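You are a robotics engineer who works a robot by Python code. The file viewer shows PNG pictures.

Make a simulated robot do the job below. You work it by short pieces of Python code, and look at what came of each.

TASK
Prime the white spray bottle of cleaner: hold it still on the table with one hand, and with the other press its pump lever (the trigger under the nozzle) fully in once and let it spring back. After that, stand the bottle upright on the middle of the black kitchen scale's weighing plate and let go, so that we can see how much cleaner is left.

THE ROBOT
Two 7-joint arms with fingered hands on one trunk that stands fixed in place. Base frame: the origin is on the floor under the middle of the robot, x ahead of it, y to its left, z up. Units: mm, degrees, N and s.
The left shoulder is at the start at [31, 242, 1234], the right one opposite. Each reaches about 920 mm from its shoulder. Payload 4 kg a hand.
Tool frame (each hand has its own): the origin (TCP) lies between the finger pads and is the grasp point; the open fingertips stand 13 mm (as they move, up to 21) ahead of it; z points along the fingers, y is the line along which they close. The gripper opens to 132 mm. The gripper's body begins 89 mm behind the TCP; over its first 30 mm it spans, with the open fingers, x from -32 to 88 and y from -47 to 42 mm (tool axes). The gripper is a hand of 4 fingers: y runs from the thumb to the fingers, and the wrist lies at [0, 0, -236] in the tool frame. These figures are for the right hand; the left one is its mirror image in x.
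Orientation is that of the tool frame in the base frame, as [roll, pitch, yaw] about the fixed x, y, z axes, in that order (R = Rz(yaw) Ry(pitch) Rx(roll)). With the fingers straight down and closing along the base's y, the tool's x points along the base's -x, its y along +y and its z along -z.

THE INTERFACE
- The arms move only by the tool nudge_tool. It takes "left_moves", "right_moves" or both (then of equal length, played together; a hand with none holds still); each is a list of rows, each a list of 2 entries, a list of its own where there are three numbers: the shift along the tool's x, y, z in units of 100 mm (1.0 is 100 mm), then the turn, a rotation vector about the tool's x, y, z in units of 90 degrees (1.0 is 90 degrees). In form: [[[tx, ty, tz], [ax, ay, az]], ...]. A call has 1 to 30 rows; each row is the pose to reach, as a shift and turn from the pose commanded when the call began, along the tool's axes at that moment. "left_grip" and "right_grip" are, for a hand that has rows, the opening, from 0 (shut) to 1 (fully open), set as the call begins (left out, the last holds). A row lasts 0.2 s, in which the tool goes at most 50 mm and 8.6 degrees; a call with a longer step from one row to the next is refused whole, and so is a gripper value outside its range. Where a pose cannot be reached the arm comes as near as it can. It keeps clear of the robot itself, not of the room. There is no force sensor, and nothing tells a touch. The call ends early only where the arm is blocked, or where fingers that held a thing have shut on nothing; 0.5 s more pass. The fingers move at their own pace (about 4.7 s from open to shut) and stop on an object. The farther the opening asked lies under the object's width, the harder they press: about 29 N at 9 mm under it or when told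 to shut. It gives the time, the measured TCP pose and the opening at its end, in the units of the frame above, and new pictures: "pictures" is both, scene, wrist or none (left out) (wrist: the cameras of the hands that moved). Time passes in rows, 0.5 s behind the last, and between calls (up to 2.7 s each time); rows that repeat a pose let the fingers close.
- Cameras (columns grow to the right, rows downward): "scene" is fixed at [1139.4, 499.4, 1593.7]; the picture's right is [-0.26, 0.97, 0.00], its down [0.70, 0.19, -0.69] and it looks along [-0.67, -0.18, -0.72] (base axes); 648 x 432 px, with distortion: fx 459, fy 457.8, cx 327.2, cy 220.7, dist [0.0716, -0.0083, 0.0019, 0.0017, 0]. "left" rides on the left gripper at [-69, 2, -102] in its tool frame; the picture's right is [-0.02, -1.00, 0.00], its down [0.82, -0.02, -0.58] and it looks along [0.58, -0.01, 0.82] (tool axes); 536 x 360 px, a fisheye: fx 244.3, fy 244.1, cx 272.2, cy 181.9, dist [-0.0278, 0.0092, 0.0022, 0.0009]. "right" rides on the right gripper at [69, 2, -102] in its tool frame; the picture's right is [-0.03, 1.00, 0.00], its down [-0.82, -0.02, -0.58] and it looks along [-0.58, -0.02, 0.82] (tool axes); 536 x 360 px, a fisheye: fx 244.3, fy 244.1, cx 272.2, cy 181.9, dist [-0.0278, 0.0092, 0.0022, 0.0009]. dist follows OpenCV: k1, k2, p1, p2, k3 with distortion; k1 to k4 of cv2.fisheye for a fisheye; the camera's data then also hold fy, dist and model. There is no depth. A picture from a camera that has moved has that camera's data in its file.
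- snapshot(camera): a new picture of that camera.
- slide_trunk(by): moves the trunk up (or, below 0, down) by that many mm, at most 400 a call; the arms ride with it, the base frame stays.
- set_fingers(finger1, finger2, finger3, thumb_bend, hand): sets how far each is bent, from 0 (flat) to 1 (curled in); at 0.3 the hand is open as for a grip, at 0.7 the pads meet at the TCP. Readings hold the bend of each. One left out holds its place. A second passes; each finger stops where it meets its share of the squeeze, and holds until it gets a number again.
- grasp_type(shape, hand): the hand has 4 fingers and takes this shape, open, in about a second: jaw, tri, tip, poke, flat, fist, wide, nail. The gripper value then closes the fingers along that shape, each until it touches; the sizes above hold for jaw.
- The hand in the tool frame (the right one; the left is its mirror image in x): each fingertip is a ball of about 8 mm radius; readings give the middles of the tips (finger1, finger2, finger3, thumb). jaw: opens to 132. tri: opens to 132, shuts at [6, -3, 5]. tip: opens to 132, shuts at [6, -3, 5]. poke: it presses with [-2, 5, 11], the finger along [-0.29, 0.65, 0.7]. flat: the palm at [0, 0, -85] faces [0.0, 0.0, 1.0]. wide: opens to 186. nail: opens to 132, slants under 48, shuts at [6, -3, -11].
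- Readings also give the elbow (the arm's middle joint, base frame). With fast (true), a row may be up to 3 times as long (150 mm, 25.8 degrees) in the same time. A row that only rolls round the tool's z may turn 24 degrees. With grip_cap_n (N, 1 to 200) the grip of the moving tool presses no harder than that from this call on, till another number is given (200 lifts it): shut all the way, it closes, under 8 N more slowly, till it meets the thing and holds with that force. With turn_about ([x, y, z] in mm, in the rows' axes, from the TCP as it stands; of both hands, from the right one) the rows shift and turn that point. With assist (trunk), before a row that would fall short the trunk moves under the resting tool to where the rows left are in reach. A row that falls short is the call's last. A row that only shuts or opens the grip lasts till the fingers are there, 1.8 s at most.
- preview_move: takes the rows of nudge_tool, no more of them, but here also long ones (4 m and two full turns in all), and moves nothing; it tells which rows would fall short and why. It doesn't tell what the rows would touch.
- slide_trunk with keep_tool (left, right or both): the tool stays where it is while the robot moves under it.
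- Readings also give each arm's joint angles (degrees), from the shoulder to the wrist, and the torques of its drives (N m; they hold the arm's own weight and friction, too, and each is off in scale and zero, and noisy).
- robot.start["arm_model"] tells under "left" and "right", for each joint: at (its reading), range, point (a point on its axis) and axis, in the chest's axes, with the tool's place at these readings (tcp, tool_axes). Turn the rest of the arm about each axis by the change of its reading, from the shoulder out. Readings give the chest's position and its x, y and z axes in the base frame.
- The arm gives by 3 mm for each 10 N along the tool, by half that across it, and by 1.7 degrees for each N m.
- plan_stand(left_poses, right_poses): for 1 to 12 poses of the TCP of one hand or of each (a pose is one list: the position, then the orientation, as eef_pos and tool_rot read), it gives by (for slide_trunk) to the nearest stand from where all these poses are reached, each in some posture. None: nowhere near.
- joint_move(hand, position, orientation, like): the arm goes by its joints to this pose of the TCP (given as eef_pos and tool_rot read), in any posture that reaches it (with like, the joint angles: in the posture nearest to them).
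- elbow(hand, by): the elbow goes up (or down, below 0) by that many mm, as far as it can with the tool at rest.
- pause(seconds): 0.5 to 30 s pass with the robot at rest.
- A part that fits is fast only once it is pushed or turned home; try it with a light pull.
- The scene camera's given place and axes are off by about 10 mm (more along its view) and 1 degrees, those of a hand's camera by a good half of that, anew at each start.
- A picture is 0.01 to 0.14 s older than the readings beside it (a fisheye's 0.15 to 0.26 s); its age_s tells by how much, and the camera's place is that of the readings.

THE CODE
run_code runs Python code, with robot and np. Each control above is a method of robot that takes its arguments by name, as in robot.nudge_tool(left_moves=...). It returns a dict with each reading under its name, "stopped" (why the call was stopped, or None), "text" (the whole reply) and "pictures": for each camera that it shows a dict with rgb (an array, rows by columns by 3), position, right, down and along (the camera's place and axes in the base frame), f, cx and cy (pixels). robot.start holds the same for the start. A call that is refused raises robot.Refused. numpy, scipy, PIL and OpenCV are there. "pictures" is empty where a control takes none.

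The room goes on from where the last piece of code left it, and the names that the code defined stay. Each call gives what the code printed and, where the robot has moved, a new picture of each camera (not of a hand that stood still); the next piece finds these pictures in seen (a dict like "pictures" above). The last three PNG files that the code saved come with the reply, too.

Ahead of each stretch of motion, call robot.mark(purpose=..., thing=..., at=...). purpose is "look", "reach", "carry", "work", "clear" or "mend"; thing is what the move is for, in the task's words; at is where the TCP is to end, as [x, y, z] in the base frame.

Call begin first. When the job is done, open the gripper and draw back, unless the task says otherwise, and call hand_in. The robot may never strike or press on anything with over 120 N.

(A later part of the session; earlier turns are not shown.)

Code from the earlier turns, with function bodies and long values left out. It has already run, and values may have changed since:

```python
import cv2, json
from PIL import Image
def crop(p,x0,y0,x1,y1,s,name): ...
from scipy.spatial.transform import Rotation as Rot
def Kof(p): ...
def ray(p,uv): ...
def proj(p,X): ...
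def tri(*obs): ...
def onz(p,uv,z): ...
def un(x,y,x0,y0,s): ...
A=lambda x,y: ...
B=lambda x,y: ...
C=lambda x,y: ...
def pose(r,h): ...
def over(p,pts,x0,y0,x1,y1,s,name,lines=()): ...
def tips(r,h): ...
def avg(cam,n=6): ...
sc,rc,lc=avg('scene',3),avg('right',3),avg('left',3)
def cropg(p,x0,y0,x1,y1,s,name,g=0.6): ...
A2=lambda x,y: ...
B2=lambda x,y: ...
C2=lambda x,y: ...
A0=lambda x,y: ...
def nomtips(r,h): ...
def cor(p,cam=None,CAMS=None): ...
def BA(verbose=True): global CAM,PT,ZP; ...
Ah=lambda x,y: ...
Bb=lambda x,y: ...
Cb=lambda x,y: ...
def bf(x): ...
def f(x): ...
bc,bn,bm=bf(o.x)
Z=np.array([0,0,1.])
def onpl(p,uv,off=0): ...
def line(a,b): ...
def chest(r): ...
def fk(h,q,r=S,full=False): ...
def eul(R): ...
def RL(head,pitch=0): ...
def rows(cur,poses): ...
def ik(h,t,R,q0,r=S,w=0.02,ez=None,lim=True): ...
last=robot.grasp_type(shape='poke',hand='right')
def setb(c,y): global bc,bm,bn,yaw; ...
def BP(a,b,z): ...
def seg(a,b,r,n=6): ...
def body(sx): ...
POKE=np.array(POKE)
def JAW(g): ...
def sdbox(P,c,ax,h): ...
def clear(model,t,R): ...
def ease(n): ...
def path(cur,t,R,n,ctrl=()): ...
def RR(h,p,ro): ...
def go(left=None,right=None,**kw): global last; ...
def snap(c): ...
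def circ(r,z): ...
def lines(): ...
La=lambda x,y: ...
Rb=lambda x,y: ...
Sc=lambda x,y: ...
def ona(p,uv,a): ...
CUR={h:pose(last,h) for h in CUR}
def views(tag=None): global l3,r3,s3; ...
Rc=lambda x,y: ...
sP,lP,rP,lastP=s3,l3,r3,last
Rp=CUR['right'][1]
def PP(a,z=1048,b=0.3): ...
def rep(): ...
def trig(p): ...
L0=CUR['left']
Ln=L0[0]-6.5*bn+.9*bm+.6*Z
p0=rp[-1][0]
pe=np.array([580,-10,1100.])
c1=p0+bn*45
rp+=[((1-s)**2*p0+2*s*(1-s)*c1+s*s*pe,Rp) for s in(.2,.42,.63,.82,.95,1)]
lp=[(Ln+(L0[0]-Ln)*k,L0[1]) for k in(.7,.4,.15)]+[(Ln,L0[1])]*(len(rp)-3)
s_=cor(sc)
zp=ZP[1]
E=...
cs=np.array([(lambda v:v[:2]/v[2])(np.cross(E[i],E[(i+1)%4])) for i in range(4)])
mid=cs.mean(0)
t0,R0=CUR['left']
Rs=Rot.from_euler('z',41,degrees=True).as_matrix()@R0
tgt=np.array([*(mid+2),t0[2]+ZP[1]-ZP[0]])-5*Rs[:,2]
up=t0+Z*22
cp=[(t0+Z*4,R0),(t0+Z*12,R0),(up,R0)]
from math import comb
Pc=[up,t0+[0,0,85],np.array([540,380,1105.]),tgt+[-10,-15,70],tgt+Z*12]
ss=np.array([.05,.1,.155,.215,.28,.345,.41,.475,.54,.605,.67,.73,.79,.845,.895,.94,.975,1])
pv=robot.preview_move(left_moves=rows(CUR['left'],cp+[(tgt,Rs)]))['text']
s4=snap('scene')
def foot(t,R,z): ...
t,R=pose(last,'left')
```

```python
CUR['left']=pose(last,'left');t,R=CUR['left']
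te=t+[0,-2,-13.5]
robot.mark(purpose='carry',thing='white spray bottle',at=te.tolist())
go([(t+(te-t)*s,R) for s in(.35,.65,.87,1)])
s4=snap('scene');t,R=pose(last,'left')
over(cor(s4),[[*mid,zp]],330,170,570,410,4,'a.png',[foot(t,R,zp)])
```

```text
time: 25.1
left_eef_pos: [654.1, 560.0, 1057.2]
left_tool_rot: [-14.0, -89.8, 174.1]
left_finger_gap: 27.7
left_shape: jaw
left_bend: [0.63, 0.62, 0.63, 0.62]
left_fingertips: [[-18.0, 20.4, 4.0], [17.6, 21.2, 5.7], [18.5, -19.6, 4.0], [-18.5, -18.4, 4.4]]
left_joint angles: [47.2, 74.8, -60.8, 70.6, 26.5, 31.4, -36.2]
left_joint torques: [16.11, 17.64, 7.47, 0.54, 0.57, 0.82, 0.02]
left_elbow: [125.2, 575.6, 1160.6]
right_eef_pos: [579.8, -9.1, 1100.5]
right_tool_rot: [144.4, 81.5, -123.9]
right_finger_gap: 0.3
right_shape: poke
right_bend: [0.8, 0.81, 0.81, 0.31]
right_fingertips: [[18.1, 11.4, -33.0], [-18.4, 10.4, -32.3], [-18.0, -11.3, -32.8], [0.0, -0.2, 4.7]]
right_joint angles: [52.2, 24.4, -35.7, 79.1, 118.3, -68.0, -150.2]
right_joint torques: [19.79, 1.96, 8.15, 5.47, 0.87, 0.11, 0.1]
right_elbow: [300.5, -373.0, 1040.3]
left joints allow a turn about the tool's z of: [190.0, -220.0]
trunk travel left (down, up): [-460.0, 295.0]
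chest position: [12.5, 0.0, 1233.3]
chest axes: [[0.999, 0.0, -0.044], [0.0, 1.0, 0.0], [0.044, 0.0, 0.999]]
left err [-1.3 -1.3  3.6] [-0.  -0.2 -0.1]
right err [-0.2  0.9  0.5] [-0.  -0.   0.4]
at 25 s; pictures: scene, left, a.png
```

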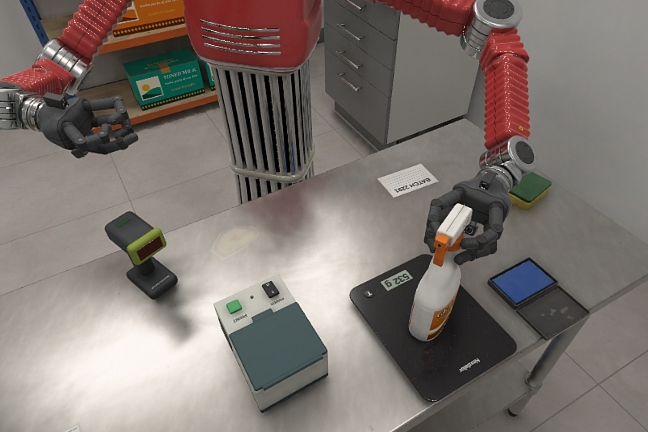

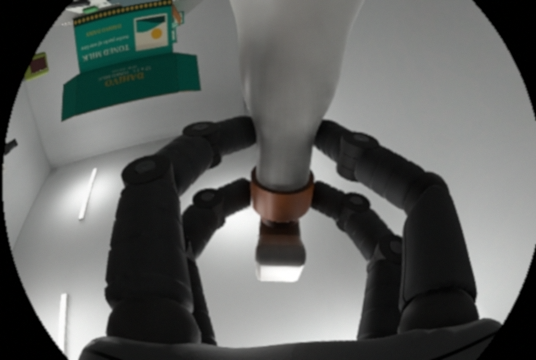

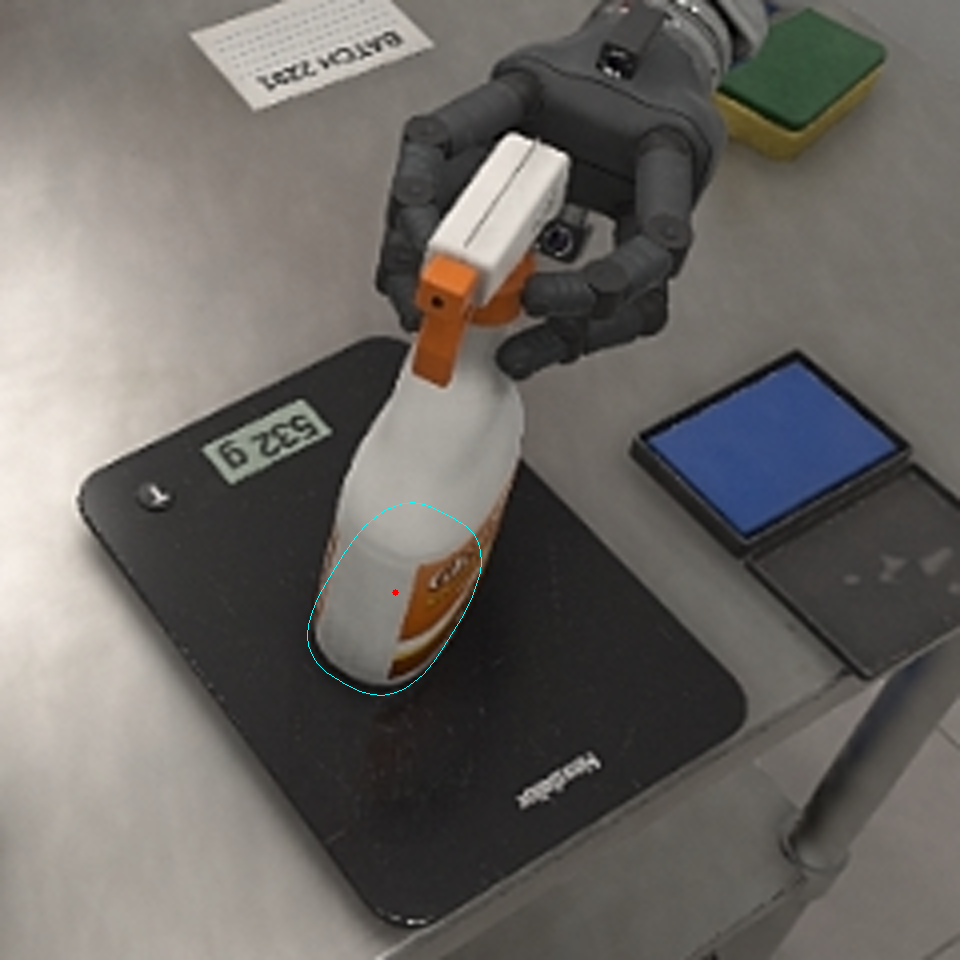

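```python
t,R=CUR['left'];te=t-150*R[:,2]+Z*45
rp=[(t,R)]+path((t,R),te,R,9,[t-95*R[:,2]])
pv=robot.preview_move(left_moves=rows(CUR['left'],rp))['text'];print(pv);assert pv.startswith('every')
robot.mark(purpose='clear',thing='white spray bottle',at=te.tolist())
go([(t,R)],left_grip=0.5)
assert last['left_finger_gap']>50
go(rp[1:],left_grip=1.0)
s5=snap('scene')
over(cor(s5),[[*mid,zp]],330,150,570,410,4,'a.png',[foot(np.array([*mid,0])-5*R[:,2],R,zp)])
Image.fromarray(cv2.resize((s5['rgb']*.5+sc['rgb']*.5).astype(np.uint8),None,fx=2,fy=2,interpolation=cv2.INTER_CUBIC)).save('b.png')
```

```text
every row is in reach
left fingertips at the last pose, as now bent (base frame): [[510.0, 592.0, 1080.0], [511.0, 590.0, 1116.0], [524.0, 629.0, 1116.0], [523.0, 628.0, 1080.0]]
time: 27.2
left_eef_pos: [654.4, 561.3, 1052.7]
left_tool_rot: [-11.5, -89.9, 171.7]
left_finger_gap: 65.8
left_shape: jaw
left_bend: [0.5, 0.5, 0.5, 0.5]
left_fingertips: [[-17.8, 40.9, 5.5], [17.7, 41.2, 5.2], [18.4, -41.1, 4.6], [-17.8, -40.7, 4.9]]
left_joint angles: [47.2, 74.5, -61.0, 70.0, 26.3, 31.7, -36.0]
left_joint torques: [16.23, 16.52, 6.71, 0.3, 0.41, 0.7, 0.08]
left_elbow: [127.2, 576.8, 1158.4]
right_eef_pos: [579.7, -9.0, 1100.5]
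right_tool_rot: [144.5, 81.5, -124.1]
right_finger_gap: 0.3
right_shape: poke
right_bend: [0.8, 0.81, 0.81, 0.31]
right_fingertips: [[18.1, 11.4, -33.0], [-18.4, 10.4, -32.3], [-18.0, -11.3, -32.8], [0.0, -0.2, 4.7]]
right_joint angles: [52.2, 24.4, -35.7, 79.1, 118.3, -68.0, -150.2]
right_joint torques: [19.88, 2.1, 7.91, 5.52, 0.84, 0.15, 0.16]
right_elbow: [300.5, -373.0, 1040.3]
left joints allow a turn about the tool's z of: [180.0, -220.0]
trunk travel left (down, up): [-460.0, 295.0]
chest position: [12.4, 0.1, 1233.2]
chest axes: [[0.999, 0.0, -0.0439], [0.0, 1.0, -0.0001], [0.0439, 0.0001, 0.999]]
left err [-1.   0.  -0.9] [-0.  -0.1 -0. ]
right err [-0.3  1.   0.5] [-0.  -0.   0.1]
time: 29.3
left_eef_pos: [514.4, 612.0, 1099.1]
left_tool_rot: [-17.4, -89.9, 177.6]
left_finger_gap: 132.1
left_shape: jaw
left_bend: [0.3, 0.3, 0.3, 0.3]
left_fingertips: [[-18.4, 73.8, 5.3], [17.4, 74.0, 4.6], [18.3, -74.7, 5.4], [-17.9, -74.1, 5.0]]
left_joint angles: [31.5, 99.9, -62.7, 86.9, 50.7, 45.5, -48.6]
left_joint torques: [7.44, 22.18, 6.55, -1.99, 0.42, 0.9, 0.09]
left_elbow: [26.4, 596.4, 1271.0]
right_eef_pos: [579.4, -9.0, 1100.6]
right_tool_rot: [144.4, 81.5, -124.0]
right_finger_gap: 0.3
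right_shape: poke
right_bend: [0.8, 0.81, 0.81, 0.31]
right_fingertips: [[18.1, 11.4, -33.0], [-18.4, 10.4, -32.3], [-18.0, -11.3, -32.8], [0.0, -0.2, 4.7]]
right_joint angles: [52.2, 24.4, -35.7, 79.1, 118.3, -68.0, -150.2]
right_joint torques: [20.05, 2.19, 7.65, 5.32, 0.86, 0.21, 0.14]
right_elbow: [300.5, -373.0, 1040.3]
left joints allow a turn about the tool's z of: [130.0, -230.0]
trunk travel left (down, up): [-460.0, 295.0]
chest position: [12.1, 0.1, 1233.2]
chest axes: [[0.999, 0.0, -0.0437], [0.0, 1.0, -0.0001], [0.0437, 0.0001, 0.999]]
left err [ 0.1 -0.1  0.5] [-0.  -0.1 -0. ]
right err [-0.6  1.   0.6] [-0.  -0.   0.3]
at 29 s; pictures: scene, left, a.png, b.png
```

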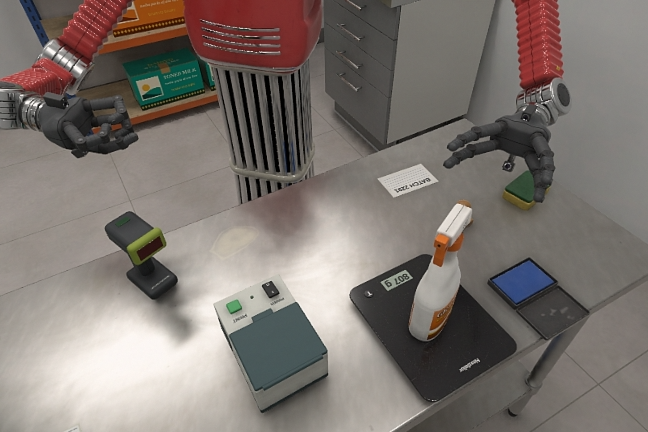

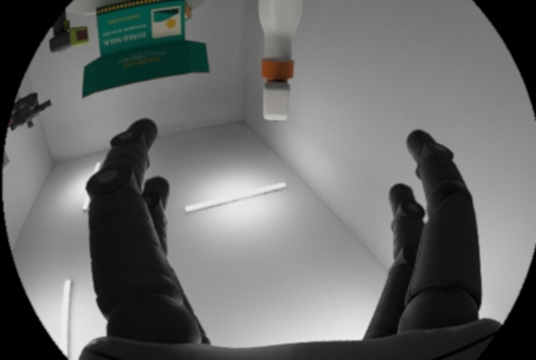

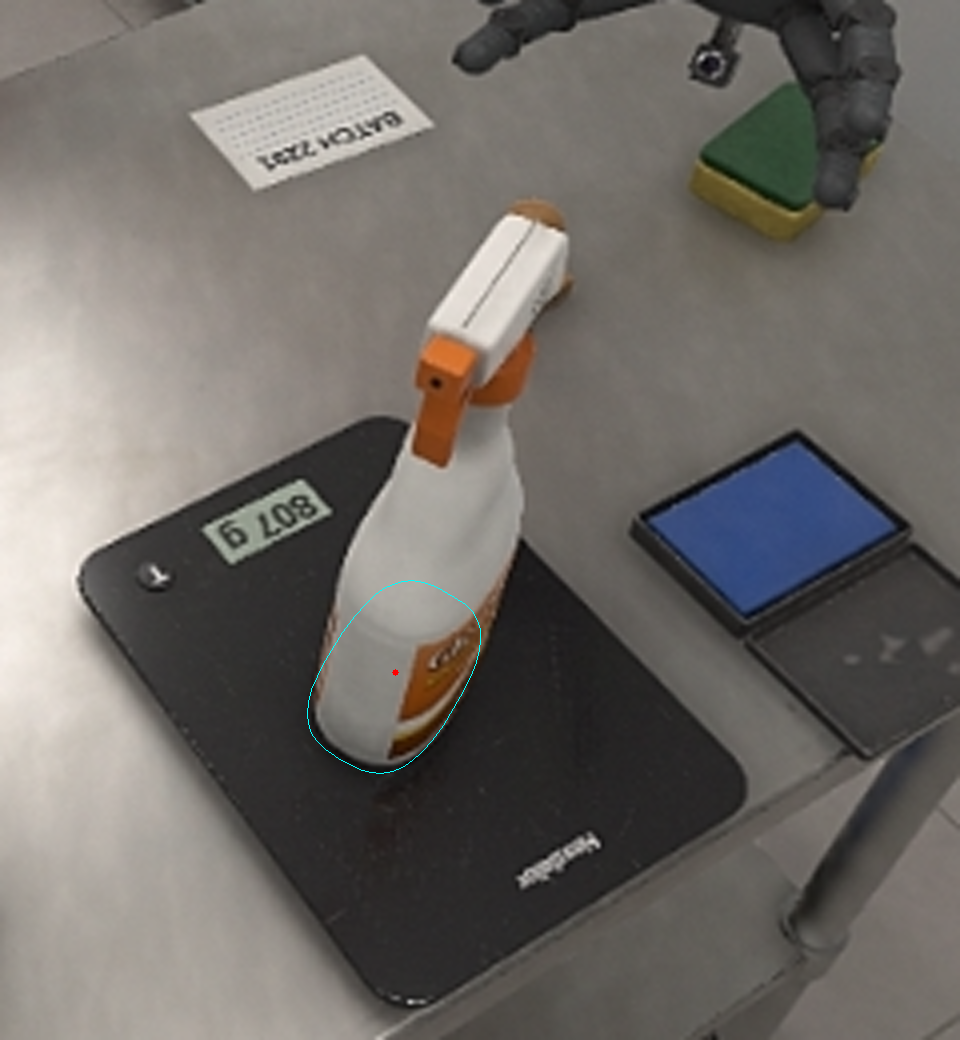

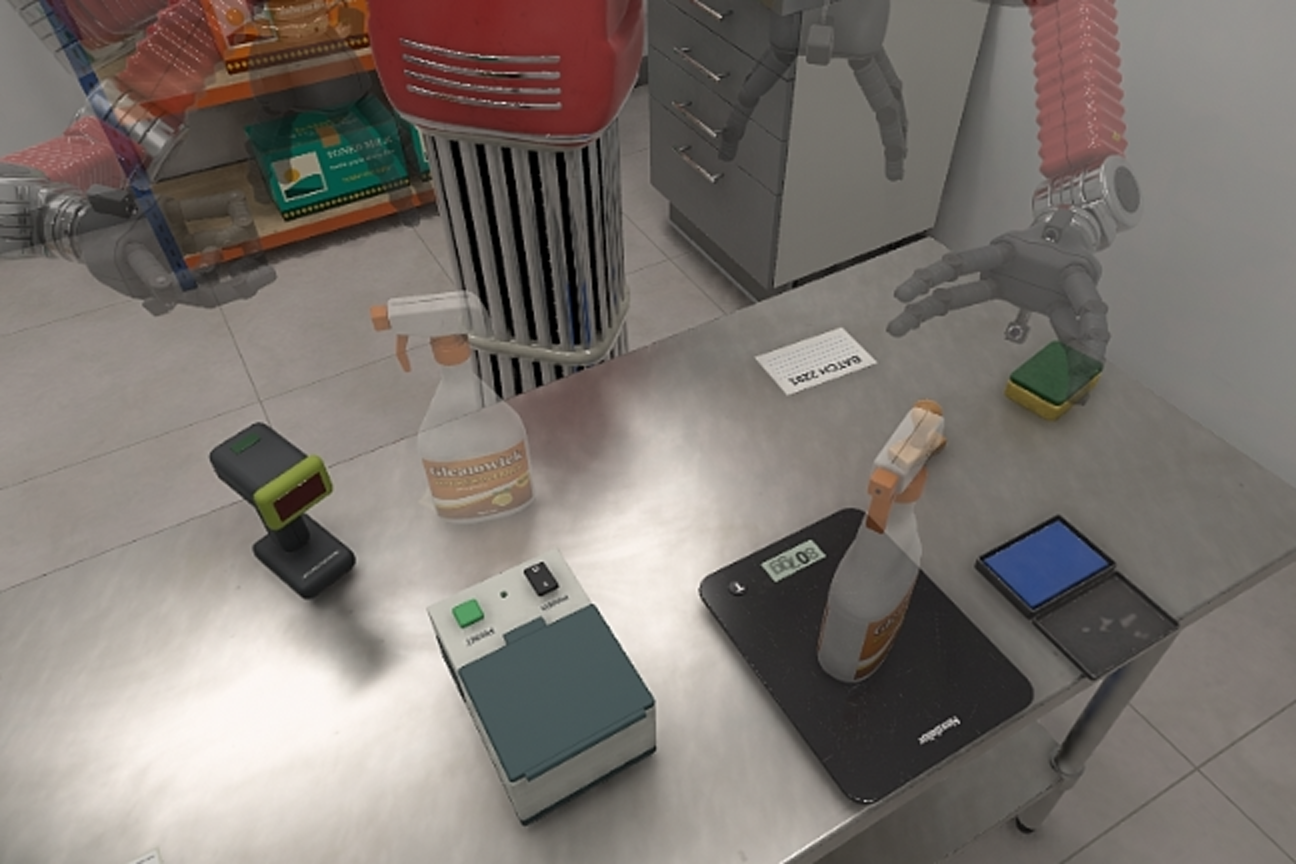

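```python
robot.mark(purpose='clear',thing='pump lever of the spray bottle',at=list(map(float,last['right_eef_pos'])))
last=robot.grasp_type(shape='jaw',hand='right');print(last['right_finger_gap'],last['left_finger_gap'],last['stopped'])
crop(snap('scene'),340,190,530,410,4,'a.png')
```

```text
129.8 132.1 None
at 30 s; pictures: scene, right, left, a.png
```

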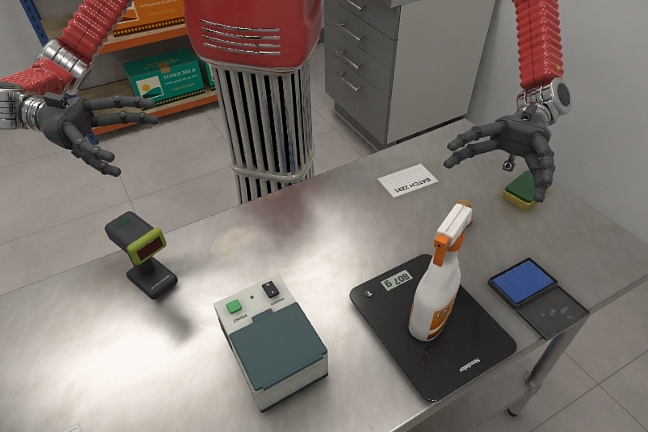

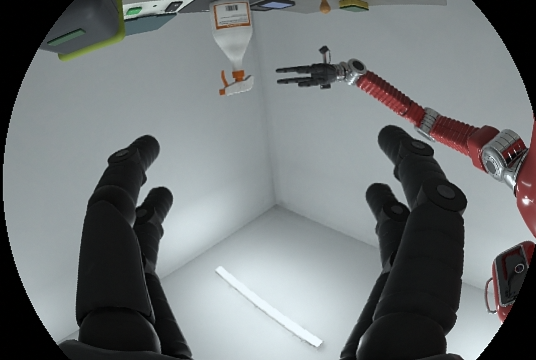

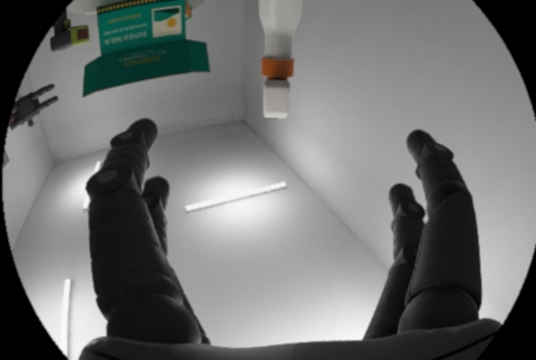

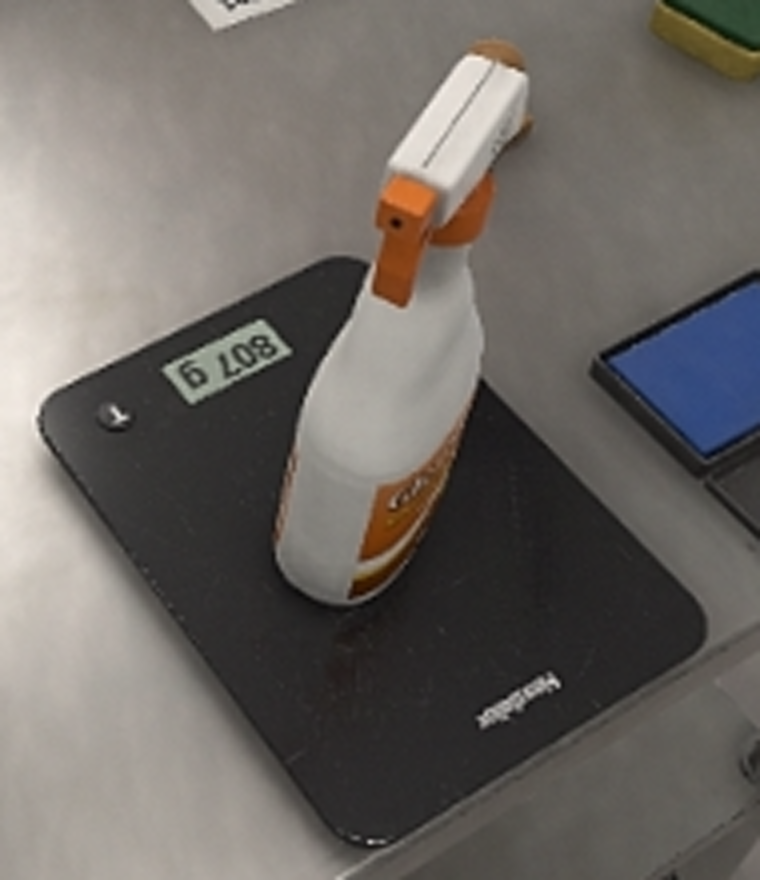

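Request:
hand_in()

```text
Handed in.
```

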